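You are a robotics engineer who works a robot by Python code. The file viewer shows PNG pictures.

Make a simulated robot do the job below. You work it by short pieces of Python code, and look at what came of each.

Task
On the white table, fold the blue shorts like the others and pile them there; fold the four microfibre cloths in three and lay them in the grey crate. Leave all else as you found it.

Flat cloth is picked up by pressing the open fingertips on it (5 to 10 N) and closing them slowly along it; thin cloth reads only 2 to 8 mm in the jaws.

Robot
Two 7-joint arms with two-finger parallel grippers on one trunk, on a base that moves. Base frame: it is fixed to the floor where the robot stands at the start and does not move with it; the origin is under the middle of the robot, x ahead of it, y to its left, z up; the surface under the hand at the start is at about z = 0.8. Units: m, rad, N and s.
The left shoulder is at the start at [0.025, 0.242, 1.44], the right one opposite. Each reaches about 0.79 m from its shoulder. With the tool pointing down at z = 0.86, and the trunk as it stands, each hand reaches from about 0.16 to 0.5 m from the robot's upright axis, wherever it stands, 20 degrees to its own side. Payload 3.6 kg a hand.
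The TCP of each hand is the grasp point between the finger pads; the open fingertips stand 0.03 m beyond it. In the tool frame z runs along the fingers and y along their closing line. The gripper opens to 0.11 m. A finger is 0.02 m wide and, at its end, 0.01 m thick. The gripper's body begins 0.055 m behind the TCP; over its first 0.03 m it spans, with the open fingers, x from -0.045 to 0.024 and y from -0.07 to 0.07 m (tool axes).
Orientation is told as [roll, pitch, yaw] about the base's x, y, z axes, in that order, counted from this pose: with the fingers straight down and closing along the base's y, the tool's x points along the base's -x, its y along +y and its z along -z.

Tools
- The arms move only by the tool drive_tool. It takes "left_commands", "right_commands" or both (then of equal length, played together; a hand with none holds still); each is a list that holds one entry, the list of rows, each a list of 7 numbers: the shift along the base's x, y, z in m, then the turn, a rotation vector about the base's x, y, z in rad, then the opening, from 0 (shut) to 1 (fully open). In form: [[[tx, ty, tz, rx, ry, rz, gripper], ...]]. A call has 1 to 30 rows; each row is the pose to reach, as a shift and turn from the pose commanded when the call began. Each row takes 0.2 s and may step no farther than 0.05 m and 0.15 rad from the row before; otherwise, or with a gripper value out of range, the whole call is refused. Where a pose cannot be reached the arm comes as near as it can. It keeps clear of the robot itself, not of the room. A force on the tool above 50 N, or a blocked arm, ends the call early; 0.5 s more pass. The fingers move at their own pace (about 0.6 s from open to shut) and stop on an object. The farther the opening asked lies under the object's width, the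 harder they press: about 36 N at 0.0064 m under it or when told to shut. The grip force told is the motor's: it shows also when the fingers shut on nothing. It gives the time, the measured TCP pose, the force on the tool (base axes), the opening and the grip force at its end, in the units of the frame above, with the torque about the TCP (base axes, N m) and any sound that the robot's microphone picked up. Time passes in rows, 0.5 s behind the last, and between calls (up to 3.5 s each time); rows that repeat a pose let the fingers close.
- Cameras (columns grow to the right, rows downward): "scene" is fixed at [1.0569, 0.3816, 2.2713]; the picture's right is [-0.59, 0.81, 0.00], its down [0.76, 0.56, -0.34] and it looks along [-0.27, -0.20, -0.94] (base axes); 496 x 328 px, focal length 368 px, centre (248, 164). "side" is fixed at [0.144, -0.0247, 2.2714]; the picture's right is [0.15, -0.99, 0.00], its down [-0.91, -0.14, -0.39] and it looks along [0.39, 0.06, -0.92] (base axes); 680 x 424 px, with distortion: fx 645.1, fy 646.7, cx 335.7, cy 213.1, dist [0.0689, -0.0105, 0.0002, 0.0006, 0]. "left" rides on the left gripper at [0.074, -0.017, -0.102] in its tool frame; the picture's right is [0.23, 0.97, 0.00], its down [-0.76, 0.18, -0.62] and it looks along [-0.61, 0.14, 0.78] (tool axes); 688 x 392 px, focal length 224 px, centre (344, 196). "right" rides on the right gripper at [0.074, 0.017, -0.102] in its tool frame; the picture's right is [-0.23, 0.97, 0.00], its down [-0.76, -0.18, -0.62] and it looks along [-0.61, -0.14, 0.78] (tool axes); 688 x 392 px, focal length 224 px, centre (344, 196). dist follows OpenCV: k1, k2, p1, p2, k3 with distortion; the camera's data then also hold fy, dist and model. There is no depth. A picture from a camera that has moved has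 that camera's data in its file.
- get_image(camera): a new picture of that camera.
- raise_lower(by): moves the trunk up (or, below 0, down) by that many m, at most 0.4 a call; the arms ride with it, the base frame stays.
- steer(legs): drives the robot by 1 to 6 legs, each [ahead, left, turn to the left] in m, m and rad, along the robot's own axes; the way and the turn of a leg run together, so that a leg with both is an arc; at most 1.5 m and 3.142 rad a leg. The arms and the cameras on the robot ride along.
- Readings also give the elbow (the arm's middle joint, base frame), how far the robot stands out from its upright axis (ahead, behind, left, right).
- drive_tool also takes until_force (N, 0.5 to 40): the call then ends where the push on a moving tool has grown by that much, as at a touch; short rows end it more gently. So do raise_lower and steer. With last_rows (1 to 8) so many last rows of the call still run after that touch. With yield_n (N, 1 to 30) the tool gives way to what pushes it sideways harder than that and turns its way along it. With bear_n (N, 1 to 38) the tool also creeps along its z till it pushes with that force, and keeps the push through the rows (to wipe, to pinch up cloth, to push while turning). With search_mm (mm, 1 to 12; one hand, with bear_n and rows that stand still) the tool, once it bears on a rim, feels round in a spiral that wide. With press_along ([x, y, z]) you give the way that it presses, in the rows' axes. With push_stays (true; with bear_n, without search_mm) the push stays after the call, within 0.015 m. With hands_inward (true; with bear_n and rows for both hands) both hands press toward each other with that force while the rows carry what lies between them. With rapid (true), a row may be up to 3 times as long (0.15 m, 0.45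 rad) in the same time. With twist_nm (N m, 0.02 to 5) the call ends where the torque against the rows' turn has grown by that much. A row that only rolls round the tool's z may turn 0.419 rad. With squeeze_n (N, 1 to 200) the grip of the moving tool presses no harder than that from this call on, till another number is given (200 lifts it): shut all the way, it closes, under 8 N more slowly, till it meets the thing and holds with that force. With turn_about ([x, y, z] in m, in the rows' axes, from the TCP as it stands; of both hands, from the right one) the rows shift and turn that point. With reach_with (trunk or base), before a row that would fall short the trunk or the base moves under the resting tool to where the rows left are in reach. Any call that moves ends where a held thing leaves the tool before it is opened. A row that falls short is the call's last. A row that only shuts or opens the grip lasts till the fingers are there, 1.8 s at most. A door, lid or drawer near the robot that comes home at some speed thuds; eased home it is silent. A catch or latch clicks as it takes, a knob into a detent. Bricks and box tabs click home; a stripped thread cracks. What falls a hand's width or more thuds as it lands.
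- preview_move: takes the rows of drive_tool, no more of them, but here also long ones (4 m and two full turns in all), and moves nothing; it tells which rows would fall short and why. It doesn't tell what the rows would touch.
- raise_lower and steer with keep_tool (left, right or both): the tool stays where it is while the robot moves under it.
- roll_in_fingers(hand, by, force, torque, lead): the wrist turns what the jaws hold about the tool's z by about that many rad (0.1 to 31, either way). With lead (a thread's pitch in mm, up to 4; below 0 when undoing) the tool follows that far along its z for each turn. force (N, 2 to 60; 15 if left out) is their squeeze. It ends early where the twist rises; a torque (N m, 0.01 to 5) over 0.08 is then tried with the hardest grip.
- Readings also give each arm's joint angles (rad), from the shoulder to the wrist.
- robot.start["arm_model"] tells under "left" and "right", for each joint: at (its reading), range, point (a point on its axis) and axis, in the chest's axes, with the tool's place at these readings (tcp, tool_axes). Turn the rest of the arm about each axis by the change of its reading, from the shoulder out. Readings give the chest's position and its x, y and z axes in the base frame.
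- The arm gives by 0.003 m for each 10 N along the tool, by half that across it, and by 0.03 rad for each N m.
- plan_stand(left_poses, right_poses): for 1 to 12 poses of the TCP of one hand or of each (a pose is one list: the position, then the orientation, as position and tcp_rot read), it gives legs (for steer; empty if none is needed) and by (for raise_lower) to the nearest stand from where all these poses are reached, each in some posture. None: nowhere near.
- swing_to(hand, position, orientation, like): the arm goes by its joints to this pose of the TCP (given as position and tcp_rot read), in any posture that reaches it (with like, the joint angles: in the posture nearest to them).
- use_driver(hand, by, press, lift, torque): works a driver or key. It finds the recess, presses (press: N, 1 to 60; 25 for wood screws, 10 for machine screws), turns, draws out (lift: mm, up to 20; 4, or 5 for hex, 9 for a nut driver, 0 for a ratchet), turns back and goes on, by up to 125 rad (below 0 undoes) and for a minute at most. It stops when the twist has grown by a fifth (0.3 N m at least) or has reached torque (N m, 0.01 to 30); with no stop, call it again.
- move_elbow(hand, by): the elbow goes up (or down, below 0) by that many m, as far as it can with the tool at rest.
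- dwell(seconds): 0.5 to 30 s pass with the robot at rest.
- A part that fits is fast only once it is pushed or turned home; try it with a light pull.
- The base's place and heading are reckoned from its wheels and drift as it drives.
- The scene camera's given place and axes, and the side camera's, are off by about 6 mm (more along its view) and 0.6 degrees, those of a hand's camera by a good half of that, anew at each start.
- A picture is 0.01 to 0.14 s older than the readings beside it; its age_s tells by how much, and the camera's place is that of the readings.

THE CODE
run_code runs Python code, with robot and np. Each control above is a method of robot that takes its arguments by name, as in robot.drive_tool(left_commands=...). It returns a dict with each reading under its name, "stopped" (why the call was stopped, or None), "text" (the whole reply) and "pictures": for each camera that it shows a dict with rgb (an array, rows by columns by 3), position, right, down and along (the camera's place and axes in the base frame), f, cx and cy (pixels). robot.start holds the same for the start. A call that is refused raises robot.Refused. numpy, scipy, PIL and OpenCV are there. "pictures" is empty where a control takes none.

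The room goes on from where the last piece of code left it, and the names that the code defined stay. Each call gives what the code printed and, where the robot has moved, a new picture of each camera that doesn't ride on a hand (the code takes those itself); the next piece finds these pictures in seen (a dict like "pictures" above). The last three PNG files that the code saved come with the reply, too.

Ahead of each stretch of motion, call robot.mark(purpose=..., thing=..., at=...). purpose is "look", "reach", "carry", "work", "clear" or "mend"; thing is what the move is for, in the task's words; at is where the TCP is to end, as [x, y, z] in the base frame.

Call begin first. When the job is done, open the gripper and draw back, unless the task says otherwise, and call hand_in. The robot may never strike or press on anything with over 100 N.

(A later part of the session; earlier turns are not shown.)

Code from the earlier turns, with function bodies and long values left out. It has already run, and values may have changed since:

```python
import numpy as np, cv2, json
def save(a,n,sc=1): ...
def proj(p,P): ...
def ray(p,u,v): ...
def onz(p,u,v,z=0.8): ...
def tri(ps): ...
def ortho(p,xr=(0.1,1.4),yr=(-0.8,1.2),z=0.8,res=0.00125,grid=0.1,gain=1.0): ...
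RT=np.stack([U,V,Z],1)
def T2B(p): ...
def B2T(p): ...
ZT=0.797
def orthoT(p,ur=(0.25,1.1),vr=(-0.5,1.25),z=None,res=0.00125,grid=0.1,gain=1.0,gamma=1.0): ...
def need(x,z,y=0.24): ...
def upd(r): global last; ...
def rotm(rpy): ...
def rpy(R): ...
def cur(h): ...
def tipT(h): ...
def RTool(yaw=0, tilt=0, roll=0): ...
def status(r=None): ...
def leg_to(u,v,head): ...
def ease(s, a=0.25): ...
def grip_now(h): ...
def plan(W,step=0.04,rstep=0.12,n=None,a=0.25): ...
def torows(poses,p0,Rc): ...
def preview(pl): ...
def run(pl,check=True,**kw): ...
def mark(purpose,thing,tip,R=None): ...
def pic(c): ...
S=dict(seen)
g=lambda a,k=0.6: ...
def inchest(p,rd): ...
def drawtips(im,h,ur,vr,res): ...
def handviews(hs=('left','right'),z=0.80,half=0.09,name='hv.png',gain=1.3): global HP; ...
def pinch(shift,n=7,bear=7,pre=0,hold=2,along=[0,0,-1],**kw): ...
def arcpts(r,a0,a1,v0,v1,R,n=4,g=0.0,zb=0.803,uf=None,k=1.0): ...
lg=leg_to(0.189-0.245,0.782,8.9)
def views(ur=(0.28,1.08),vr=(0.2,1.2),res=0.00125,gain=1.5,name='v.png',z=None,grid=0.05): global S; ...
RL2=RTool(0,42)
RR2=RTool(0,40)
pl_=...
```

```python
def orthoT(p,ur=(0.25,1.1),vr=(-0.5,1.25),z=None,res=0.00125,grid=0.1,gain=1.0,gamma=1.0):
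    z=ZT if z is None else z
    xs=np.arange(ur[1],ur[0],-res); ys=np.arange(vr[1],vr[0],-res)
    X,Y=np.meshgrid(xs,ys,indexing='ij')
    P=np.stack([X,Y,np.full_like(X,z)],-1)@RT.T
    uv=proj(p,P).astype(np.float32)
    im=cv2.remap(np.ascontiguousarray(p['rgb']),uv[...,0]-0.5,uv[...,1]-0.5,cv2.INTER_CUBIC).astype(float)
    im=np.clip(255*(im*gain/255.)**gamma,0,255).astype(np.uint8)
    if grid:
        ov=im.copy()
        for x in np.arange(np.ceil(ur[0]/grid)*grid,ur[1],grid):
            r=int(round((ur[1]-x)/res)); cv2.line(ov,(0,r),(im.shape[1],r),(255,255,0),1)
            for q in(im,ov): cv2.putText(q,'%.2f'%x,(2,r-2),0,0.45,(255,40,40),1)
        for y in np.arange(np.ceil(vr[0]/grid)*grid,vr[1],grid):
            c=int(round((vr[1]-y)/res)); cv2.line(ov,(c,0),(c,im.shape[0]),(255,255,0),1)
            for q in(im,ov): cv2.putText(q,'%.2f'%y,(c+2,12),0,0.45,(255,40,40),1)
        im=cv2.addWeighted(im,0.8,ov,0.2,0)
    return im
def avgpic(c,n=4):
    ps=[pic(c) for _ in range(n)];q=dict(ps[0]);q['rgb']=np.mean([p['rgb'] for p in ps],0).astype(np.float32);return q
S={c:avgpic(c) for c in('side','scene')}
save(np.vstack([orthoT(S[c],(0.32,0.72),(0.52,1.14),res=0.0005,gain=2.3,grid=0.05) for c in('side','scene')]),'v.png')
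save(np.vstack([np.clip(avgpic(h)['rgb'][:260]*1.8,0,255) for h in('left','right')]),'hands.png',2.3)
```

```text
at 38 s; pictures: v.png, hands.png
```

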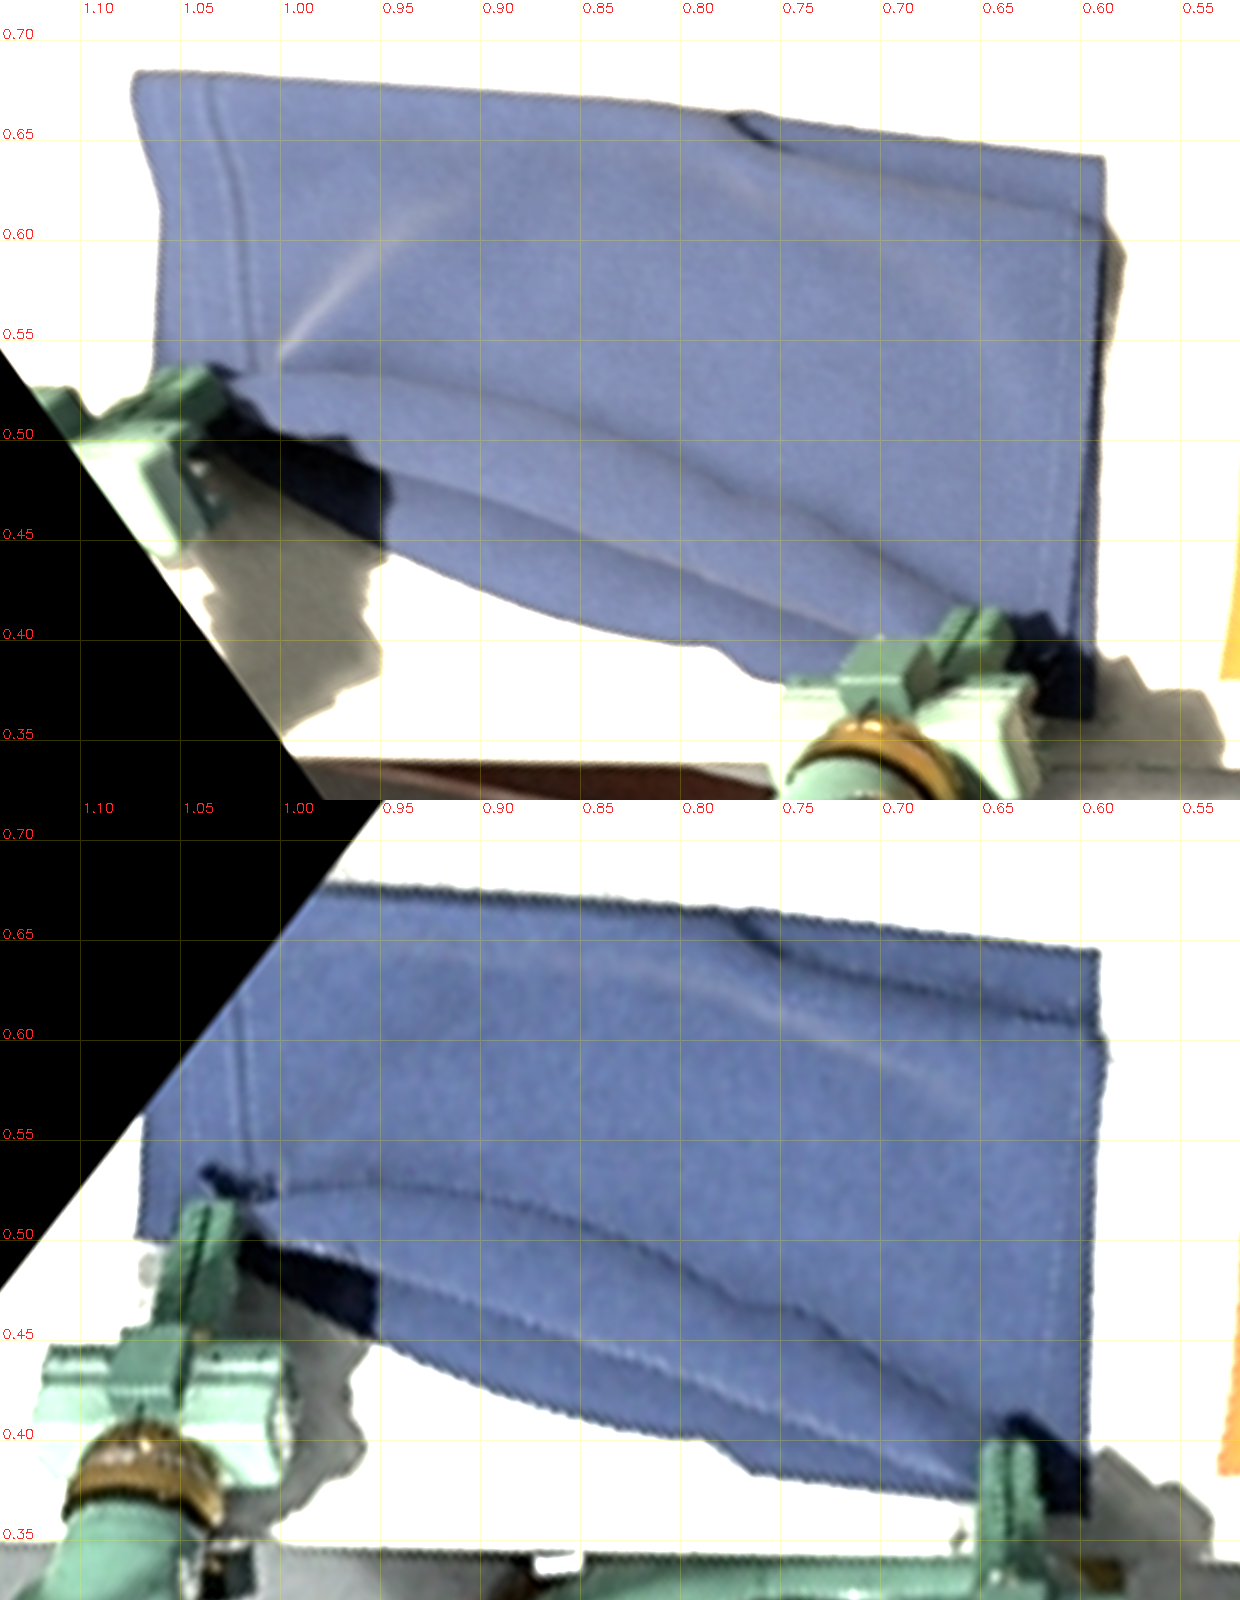

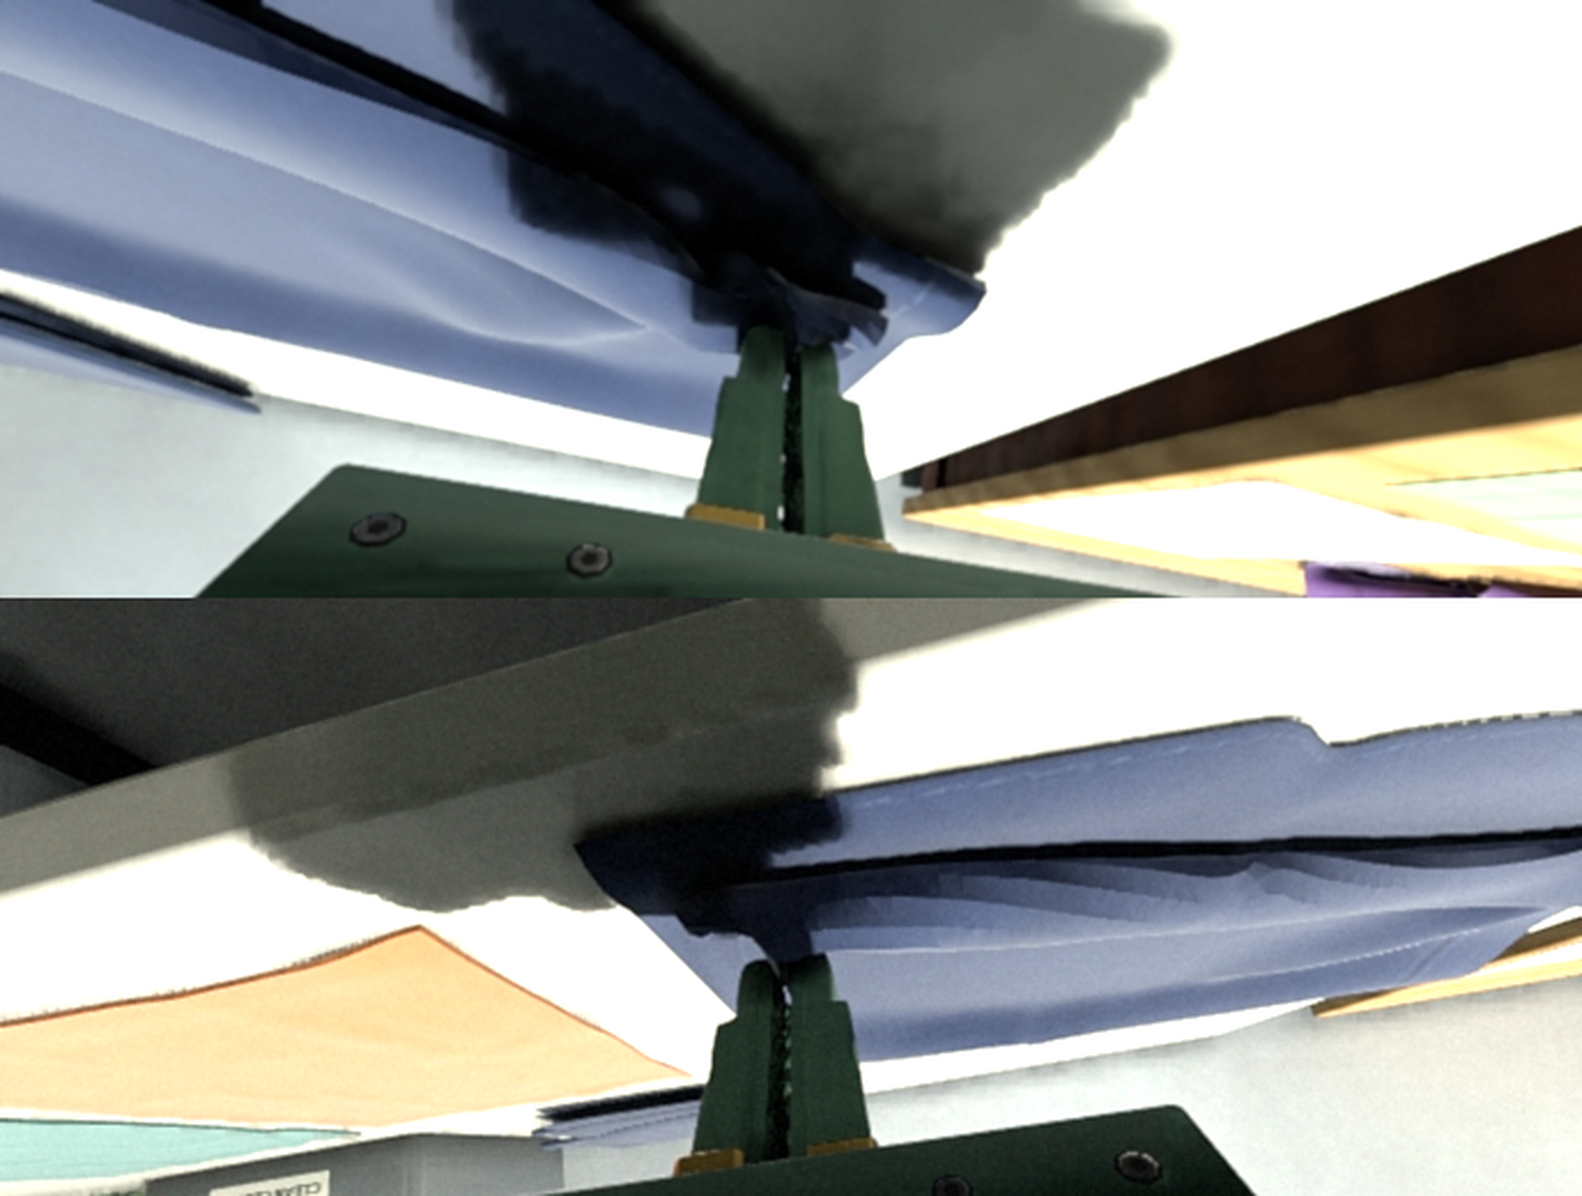

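```python
mark('mend','blue shorts',[0.395,0.641,0.815],RR2)
pl_=plan({'left':[([0.60,1.040,0.90],RL2,0),([0.68,1.042,0.985],RL2,0),([0.708,1.042,0.980],RTool(0,44),0)],
          'right':[([0.55,0.644,0.975],RR2,0),([0.68,0.640,1.108],RR2,0),([0.728,0.637,1.100],RR2,0)]},step=0.036)
r=run(pl_);status()
views(ur=(0.3,0.9),vr=(0.45,1.2),res=0.00095,gain=2)
save(np.vstack([np.clip(pic(h)['rgb'][:260]*1.5,0,255) for h in('left','right')]),'hands.png',2)
```

```text
left tipT [0.7083 1.0421 0.9802] ypr [-0.1 43.8  0.2] w 0.0027 gf 35.8 F [-0.6, -0.8, -0.6] elbowT [0.279 1.119 1.096] q [1.567, 0.199, -1.065, 0.82, 1.157, -1.243, 0.759]
right tipT [0.7283 0.6376 1.0998] ypr [ 0.1 40.4 -0.3] w 0.003 gf 36.0 F [0.0, 0.8, -1.0] elbowT [0.368 0.515 1.121] q [1.616, 0.354, -0.716, 1.058, 1.192, -1.892, 1.105]
t 41.8 stopped None baseT [-0.067  0.781] head 9.3 chestT [1.000e-03 7.920e-01 1.145e+00] chest z [0.186 0.03  0.982] trunk [-0.258, 0.505] out [0.81, 0.31, 0.36, 0.41]
at 43 s; pictures: scene, side, v.png, hands.png
```

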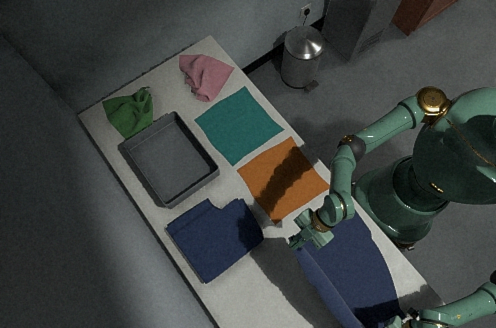

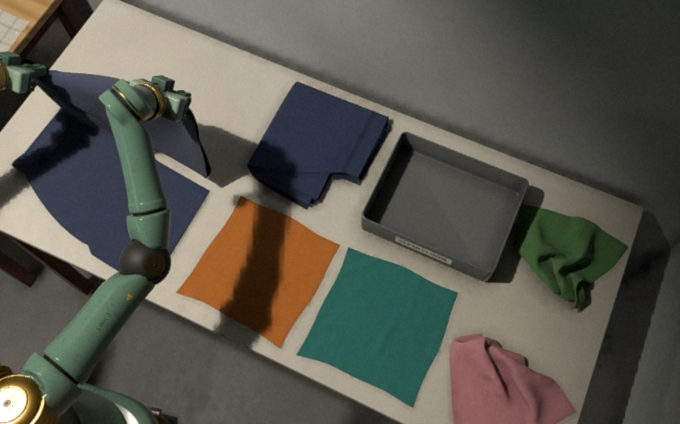

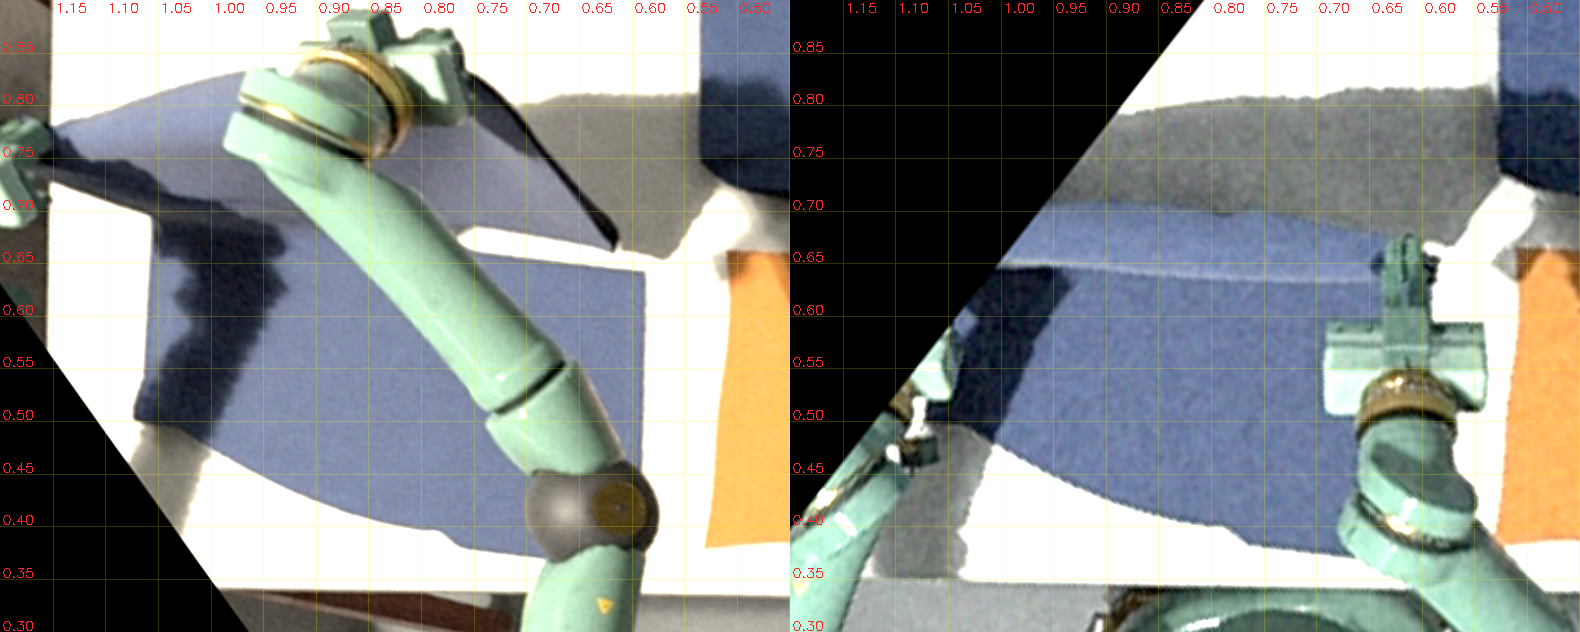

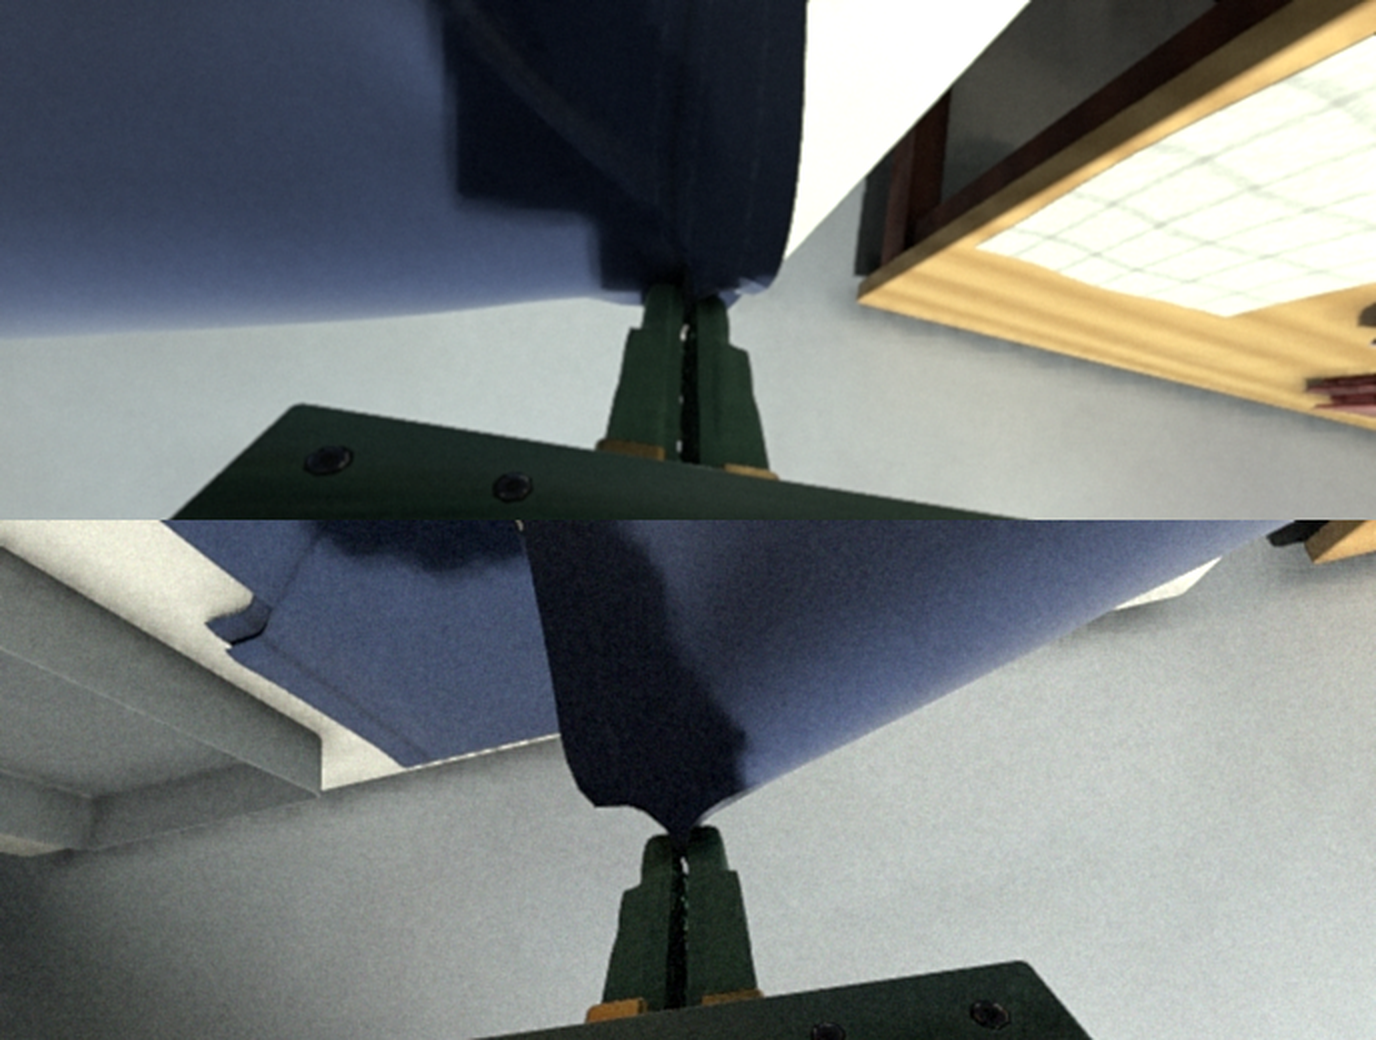

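```python
mark('work','blue shorts',[0.398,0.641,0.815],RR2)
pl_=plan({'left':[([0.68,1.043,0.963],RL2,0),([0.61,1.045,0.897],RL2,0),([0.545,1.047,0.835],RTool(0,41),0),([0.513,1.047,0.817],RTool(0,40),0)],
          'right':[([0.69,0.638,1.073],RR2,0),([0.58,0.639,0.967],RR2,0),([0.455,0.641,0.846],RR2,0),([0.398,0.641,0.817],RR2,0)]},step=0.03)
r=run(pl_);status()
def zoom(ur,vr,res=0.0005,gain=2.3,name='v.png',z=None,stack=np.vstack,grid=0.05):
    global S
    S={c:avgpic(c,3) for c in('side','scene')}
    save(stack([orthoT(S[c],ur,vr,res=res,gain=gain,grid=grid,z=z) for c in('side','scene')]),name)
def hraw(gain=1.8,hs=('left','right')):
    global HP
    HP={h:avgpic(h,2) for h in hs}
    save(np.vstack([np.clip(HP[h]['rgb'][:270]*gain,0,255) for h in hs]),'hands.png',2)
zoom((0.32,0.72),(0.52,1.14));hraw()
```

```text
left tipT [0.5122 1.047  0.8174] ypr [-0.2 40.1 -0.2] w 0.0027 gf 35.8 F [-0.6, -1.4, 0.2] elbowT [0.158 1.245 0.992] q [1.093, 0.702, -1.197, 1.801, 0.902, -1.349, 1.33]
right tipT [0.3981 0.6409 0.8177] ypr [ 0.1 39.8 -0. ] w 0.003 gf 35.4 F [2.0, 1.0, 1.9] elbowT [0.186 0.366 0.93 ] q [0.541, 0.808, -0.935, 2.428, 0.787, -2.049, 1.953]
t 46.8 stopped None baseT [-0.067  0.781] head 9.3 chestT [1.000e-03 7.920e-01 1.146e+00] chest z [0.185 0.03  0.982] trunk [-0.258, 0.505] out [0.62, 0.31, 0.5, 0.52]
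at 47 s; pictures: scene, side, v.png, hands.png
```

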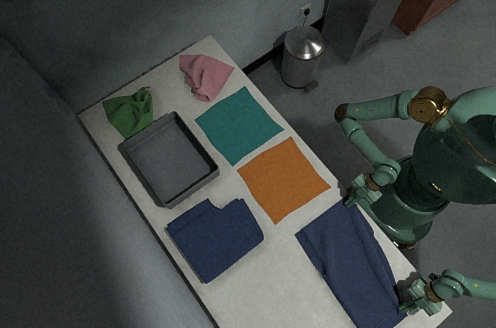

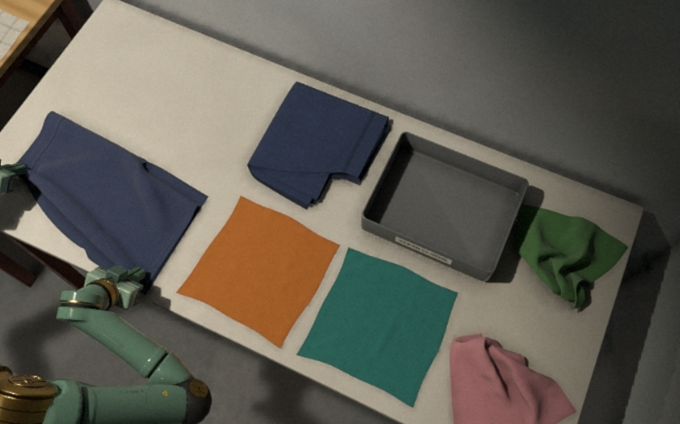

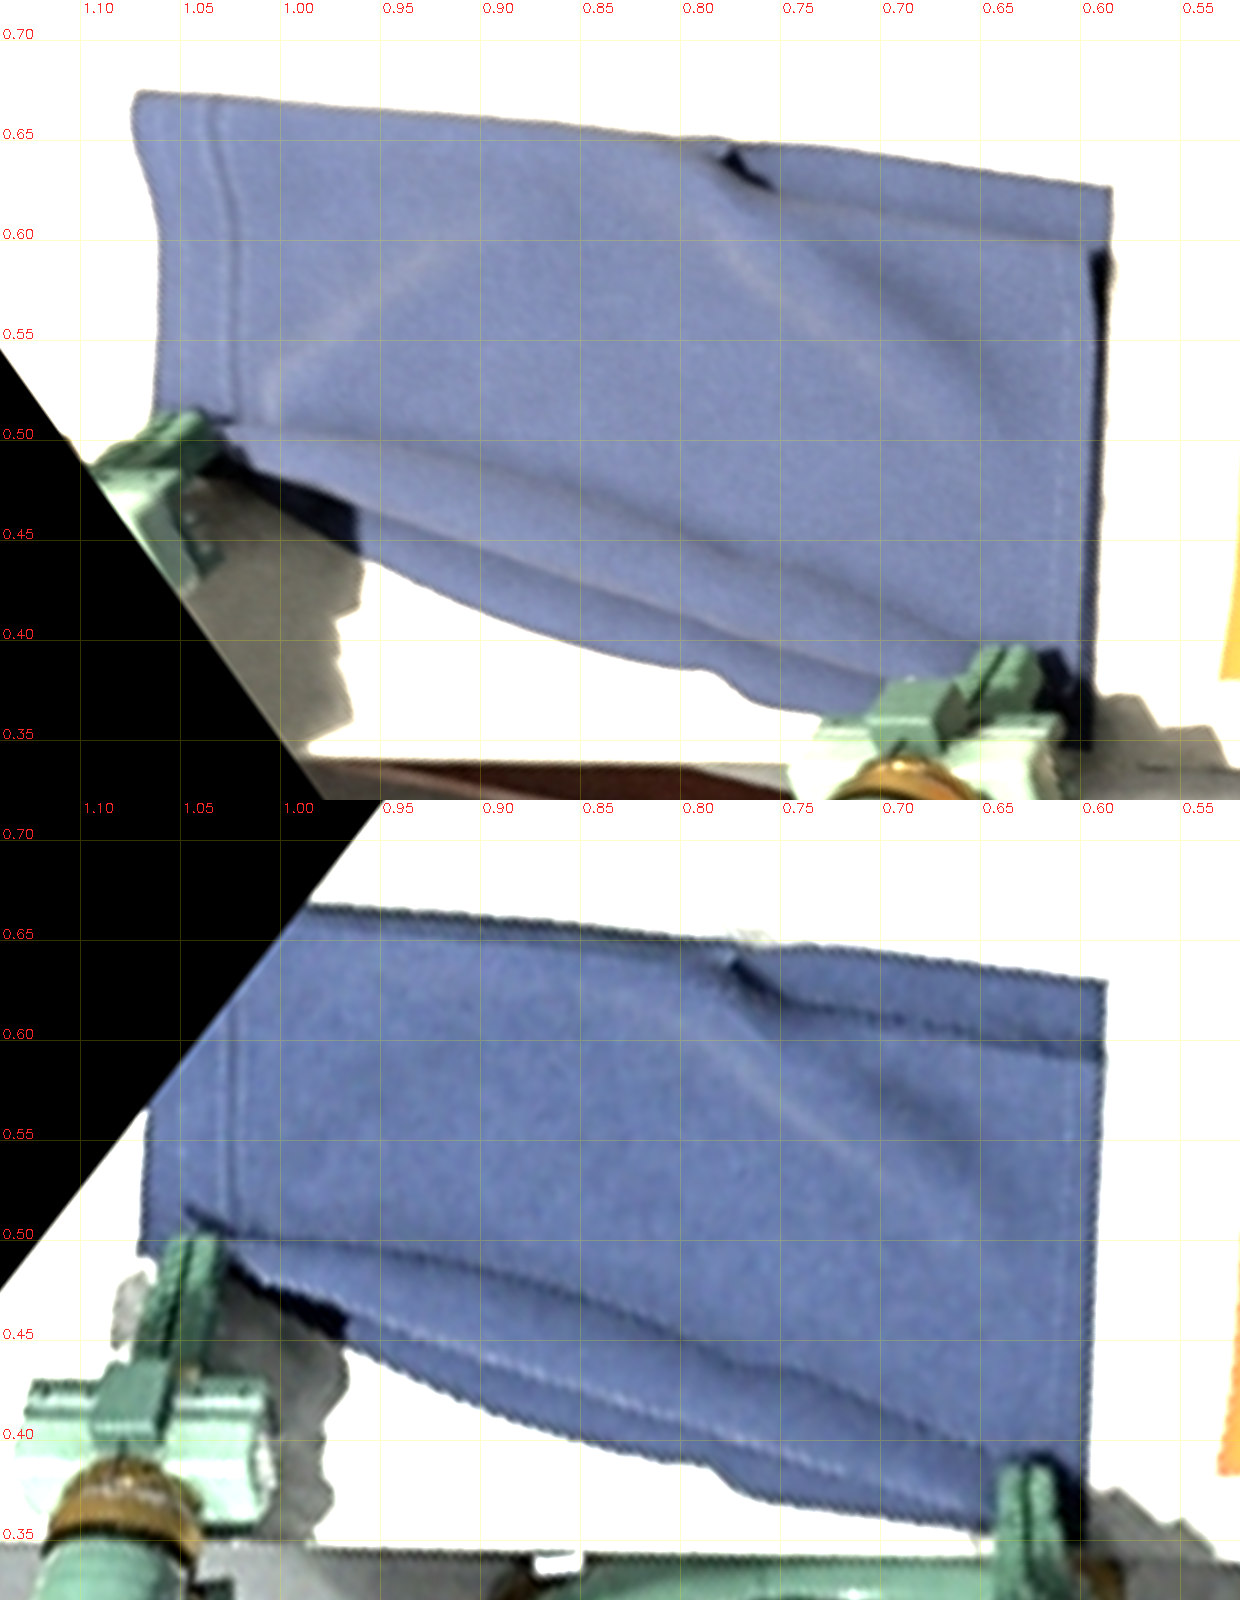

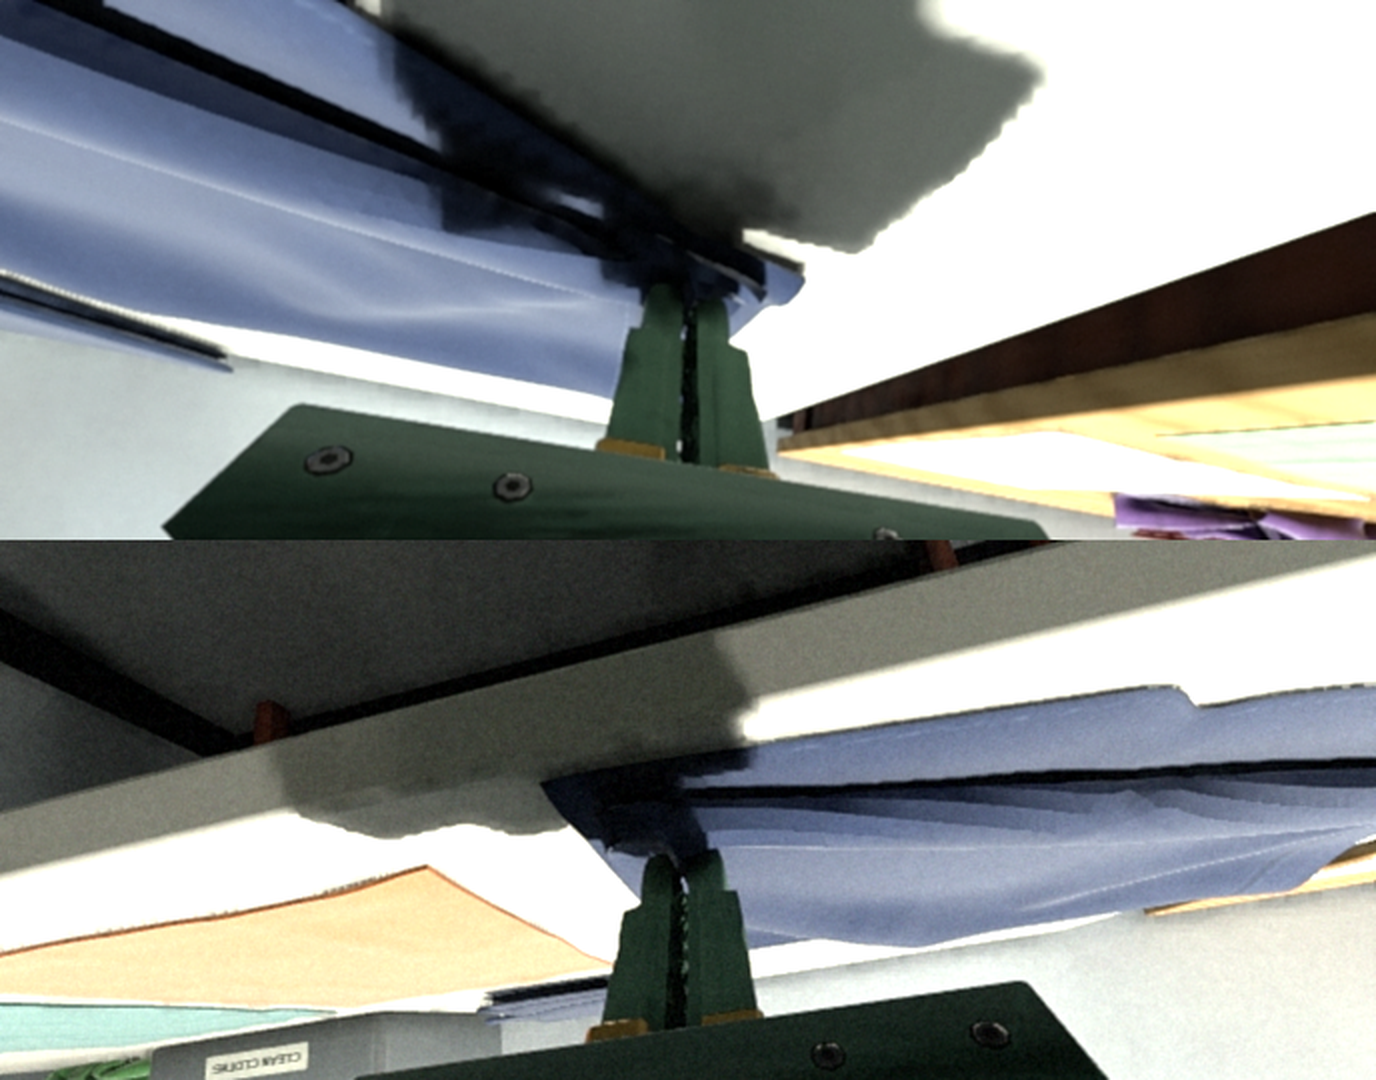

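```python
mark('mend','blue shorts',[0.433,0.641,0.82],RR2)
pl_=plan({'left':[([0.60,1.044,0.905],RL2,0),([0.675,1.042,0.985],RL2,0),([0.708,1.042,0.975],RTool(0,44),0)],
          'right':[([0.54,0.642,0.97],RR2,0),([0.675,0.640,1.105],RR2,0),([0.728,0.638,1.098],RR2,0)]},step=0.038)
r=run(pl_)
pl_=plan({'left':[([0.675,1.043,0.955],RL2,0),([0.605,1.044,0.892],RL2,0),([0.526,1.045,0.822],RTool(0,40),0)],
          'right':[([0.68,0.639,1.060],RR2,0),([0.57,0.640,0.951],RR2,0),([0.440,0.641,0.824],RR2,0)]},step=0.032)
r=run(pl_);status()
zoom((0.32,0.72),(0.52,1.14));hraw()
```

```text
left tipT [0.5261 1.0452 0.8233] ypr [-0.3 39.9  0. ] w 0.0027 gf 35.8 F [0.1, -0.7, -0.2] elbowT [0.168 1.239 0.995] q [1.122, 0.668, -1.192, 1.751, 0.93, -1.354, 1.302]
right tipT [0.4396 0.6411 0.8248] ypr [ 0.1 39.9 -0. ] w 0.003 gf 35.5 F [0.6, -0.5, 0.0] elbowT [0.199 0.377 0.927] q [0.585, 0.763, -0.838, 2.321, 0.836, -1.993, 1.824]
t 54.1 stopped None baseT [-0.067  0.781] head 9.3 chestT [1.000e-03 7.920e-01 1.145e+00] chest z [0.186 0.03  0.982] trunk [-0.258, 0.505] out [0.64, 0.31, 0.49, 0.52]
at 54 s; pictures: scene, side, v.png, hands.png
```

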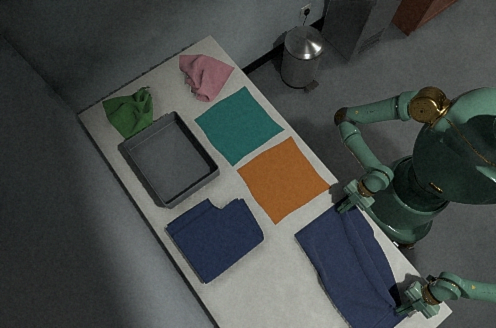

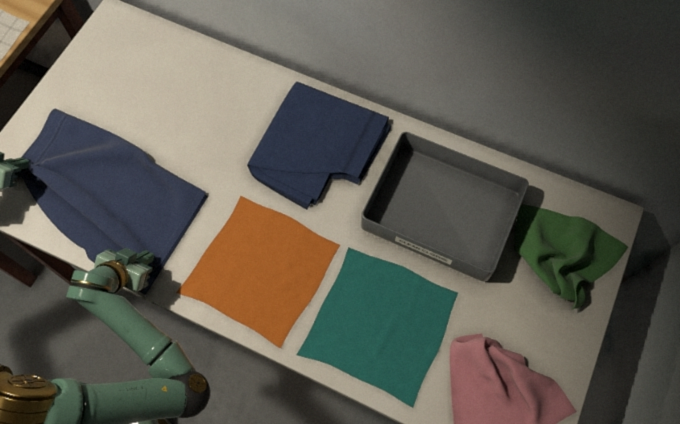

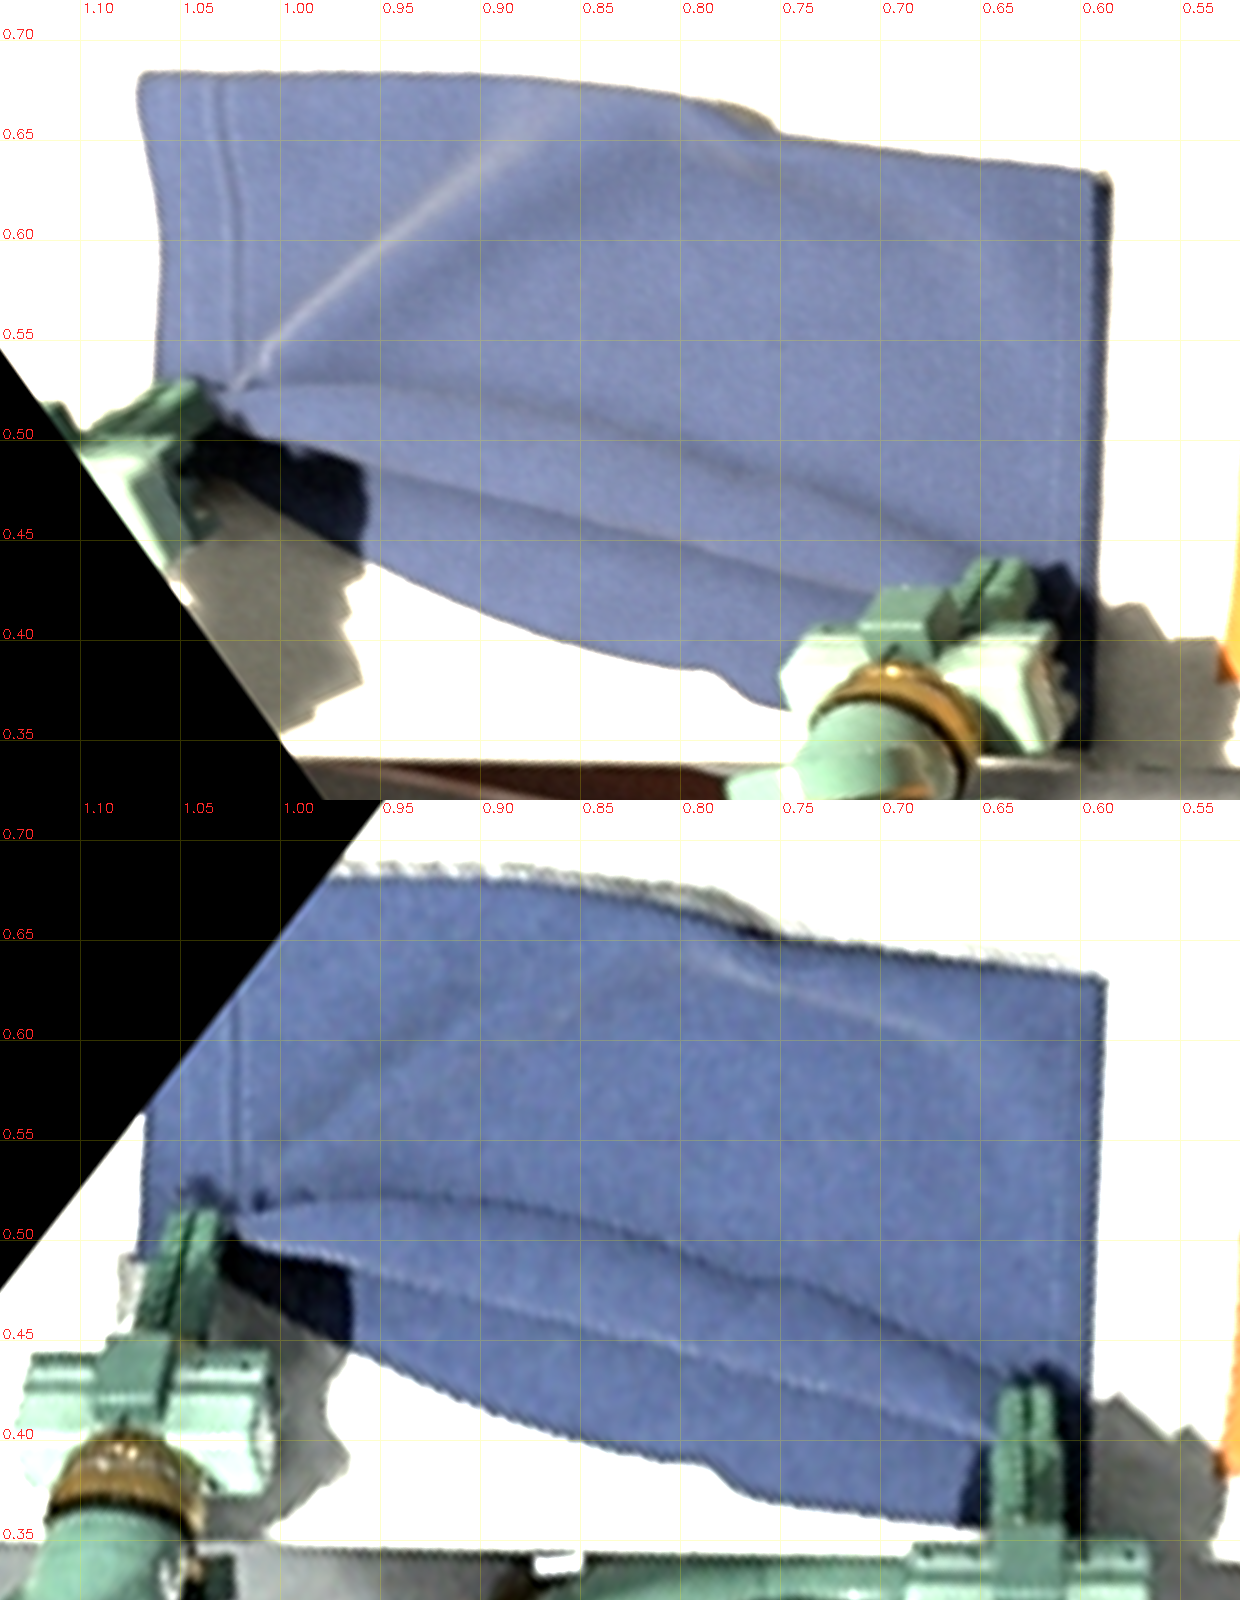

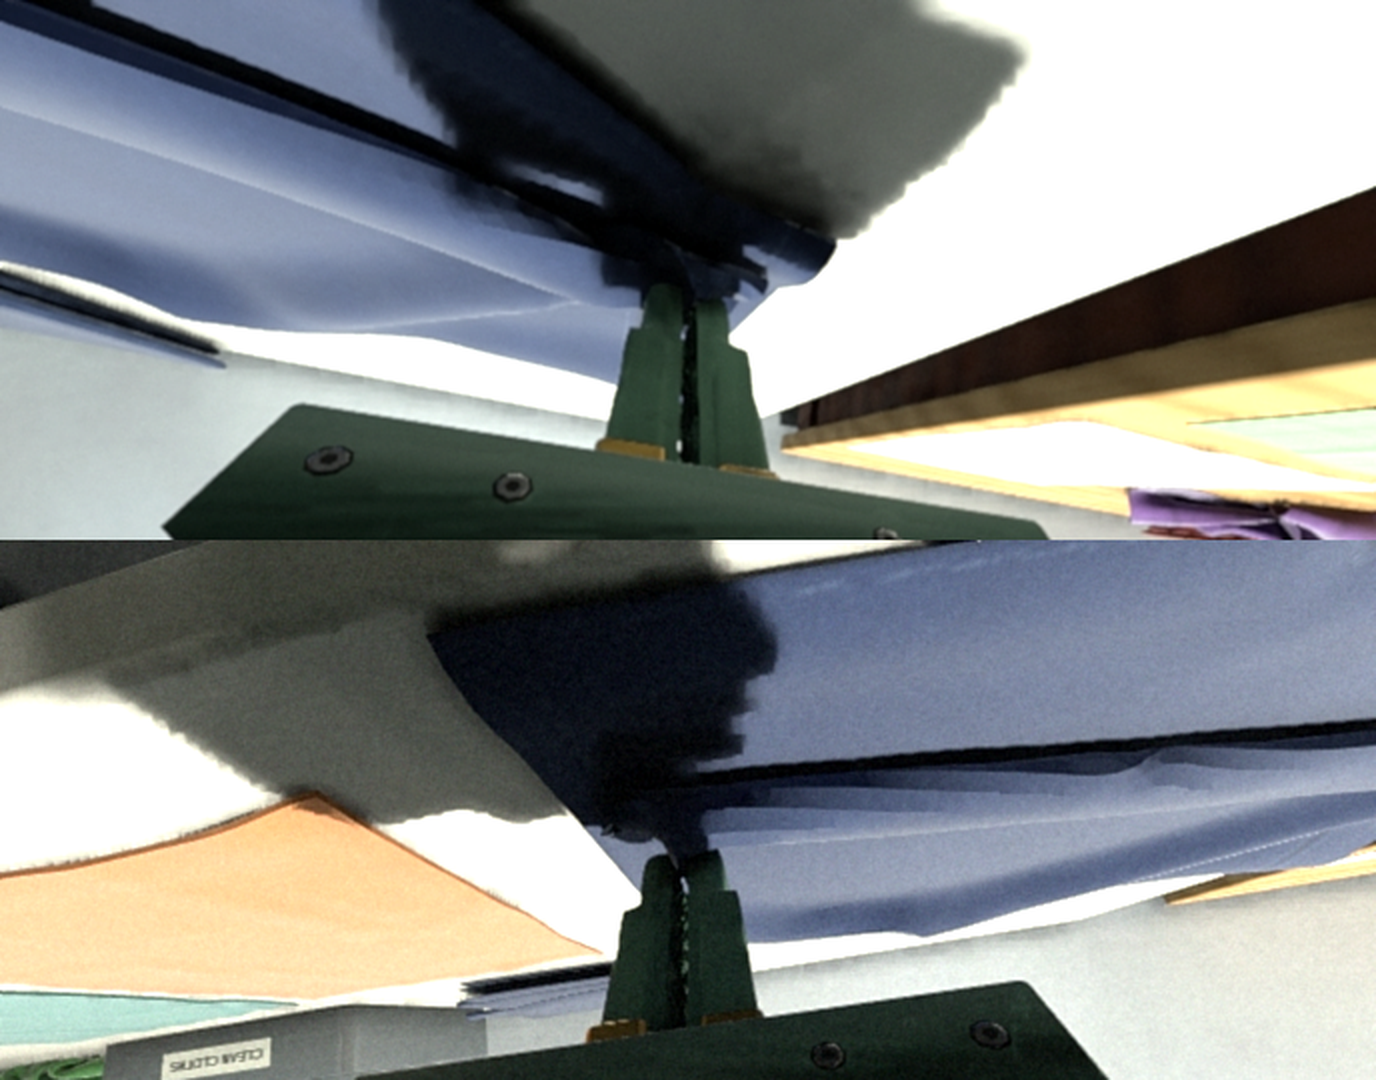

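```python
r=run(plan({'left':[([0.516,1.046,0.822],None,0)],'right':[([0.428,0.640,0.824],None,0)]},n=2))
mark('clear','blue shorts',[0.39,0.64,0.90],RR2)
r=run(plan({'left':[([0.510,1.047,0.826],None,0.3),([0.49,1.06,0.86],None,0.4),([0.49,1.07,0.91],RTool(0,25),0.4)],'right':[([0.422,0.639,0.828],None,0.3),([0.405,0.635,0.865],None,0.4),([0.405,0.635,0.915],RTool(0,25),0.4)]},n=10));status()
zoom((0.30,0.72),(0.52,1.14));hraw()
```

```text
left tipT [0.4894 1.0695 0.9095] ypr [ 0.  25.  -0.1] w 0.0441 gf 0.1 F [-0.2, -0.2, -0.5] elbowT [0.183 1.259 1.056] q [1.368, 0.738, -1.147, 1.81, 1.56, -1.782, 1.36]
right tipT [0.4056 0.6347 0.9149] ypr [ 0.1 25.2  0.1] w 0.0444 gf 0.1 F [0.1, -0.1, 0.1] elbowT [0.269 0.371 1.001] q [1.009, 0.834, -0.843, 2.428, 1.848, -2.51, 2.323]
t 57.6 stopped None baseT [-0.067  0.781] head 9.3 chestT [0.002 0.792 1.144] chest z [0.187 0.03  0.982] trunk [-0.258, 0.505] out [0.61, 0.31, 0.51, 0.53]
at 58 s; pictures: scene, side, v.png, hands.png
```

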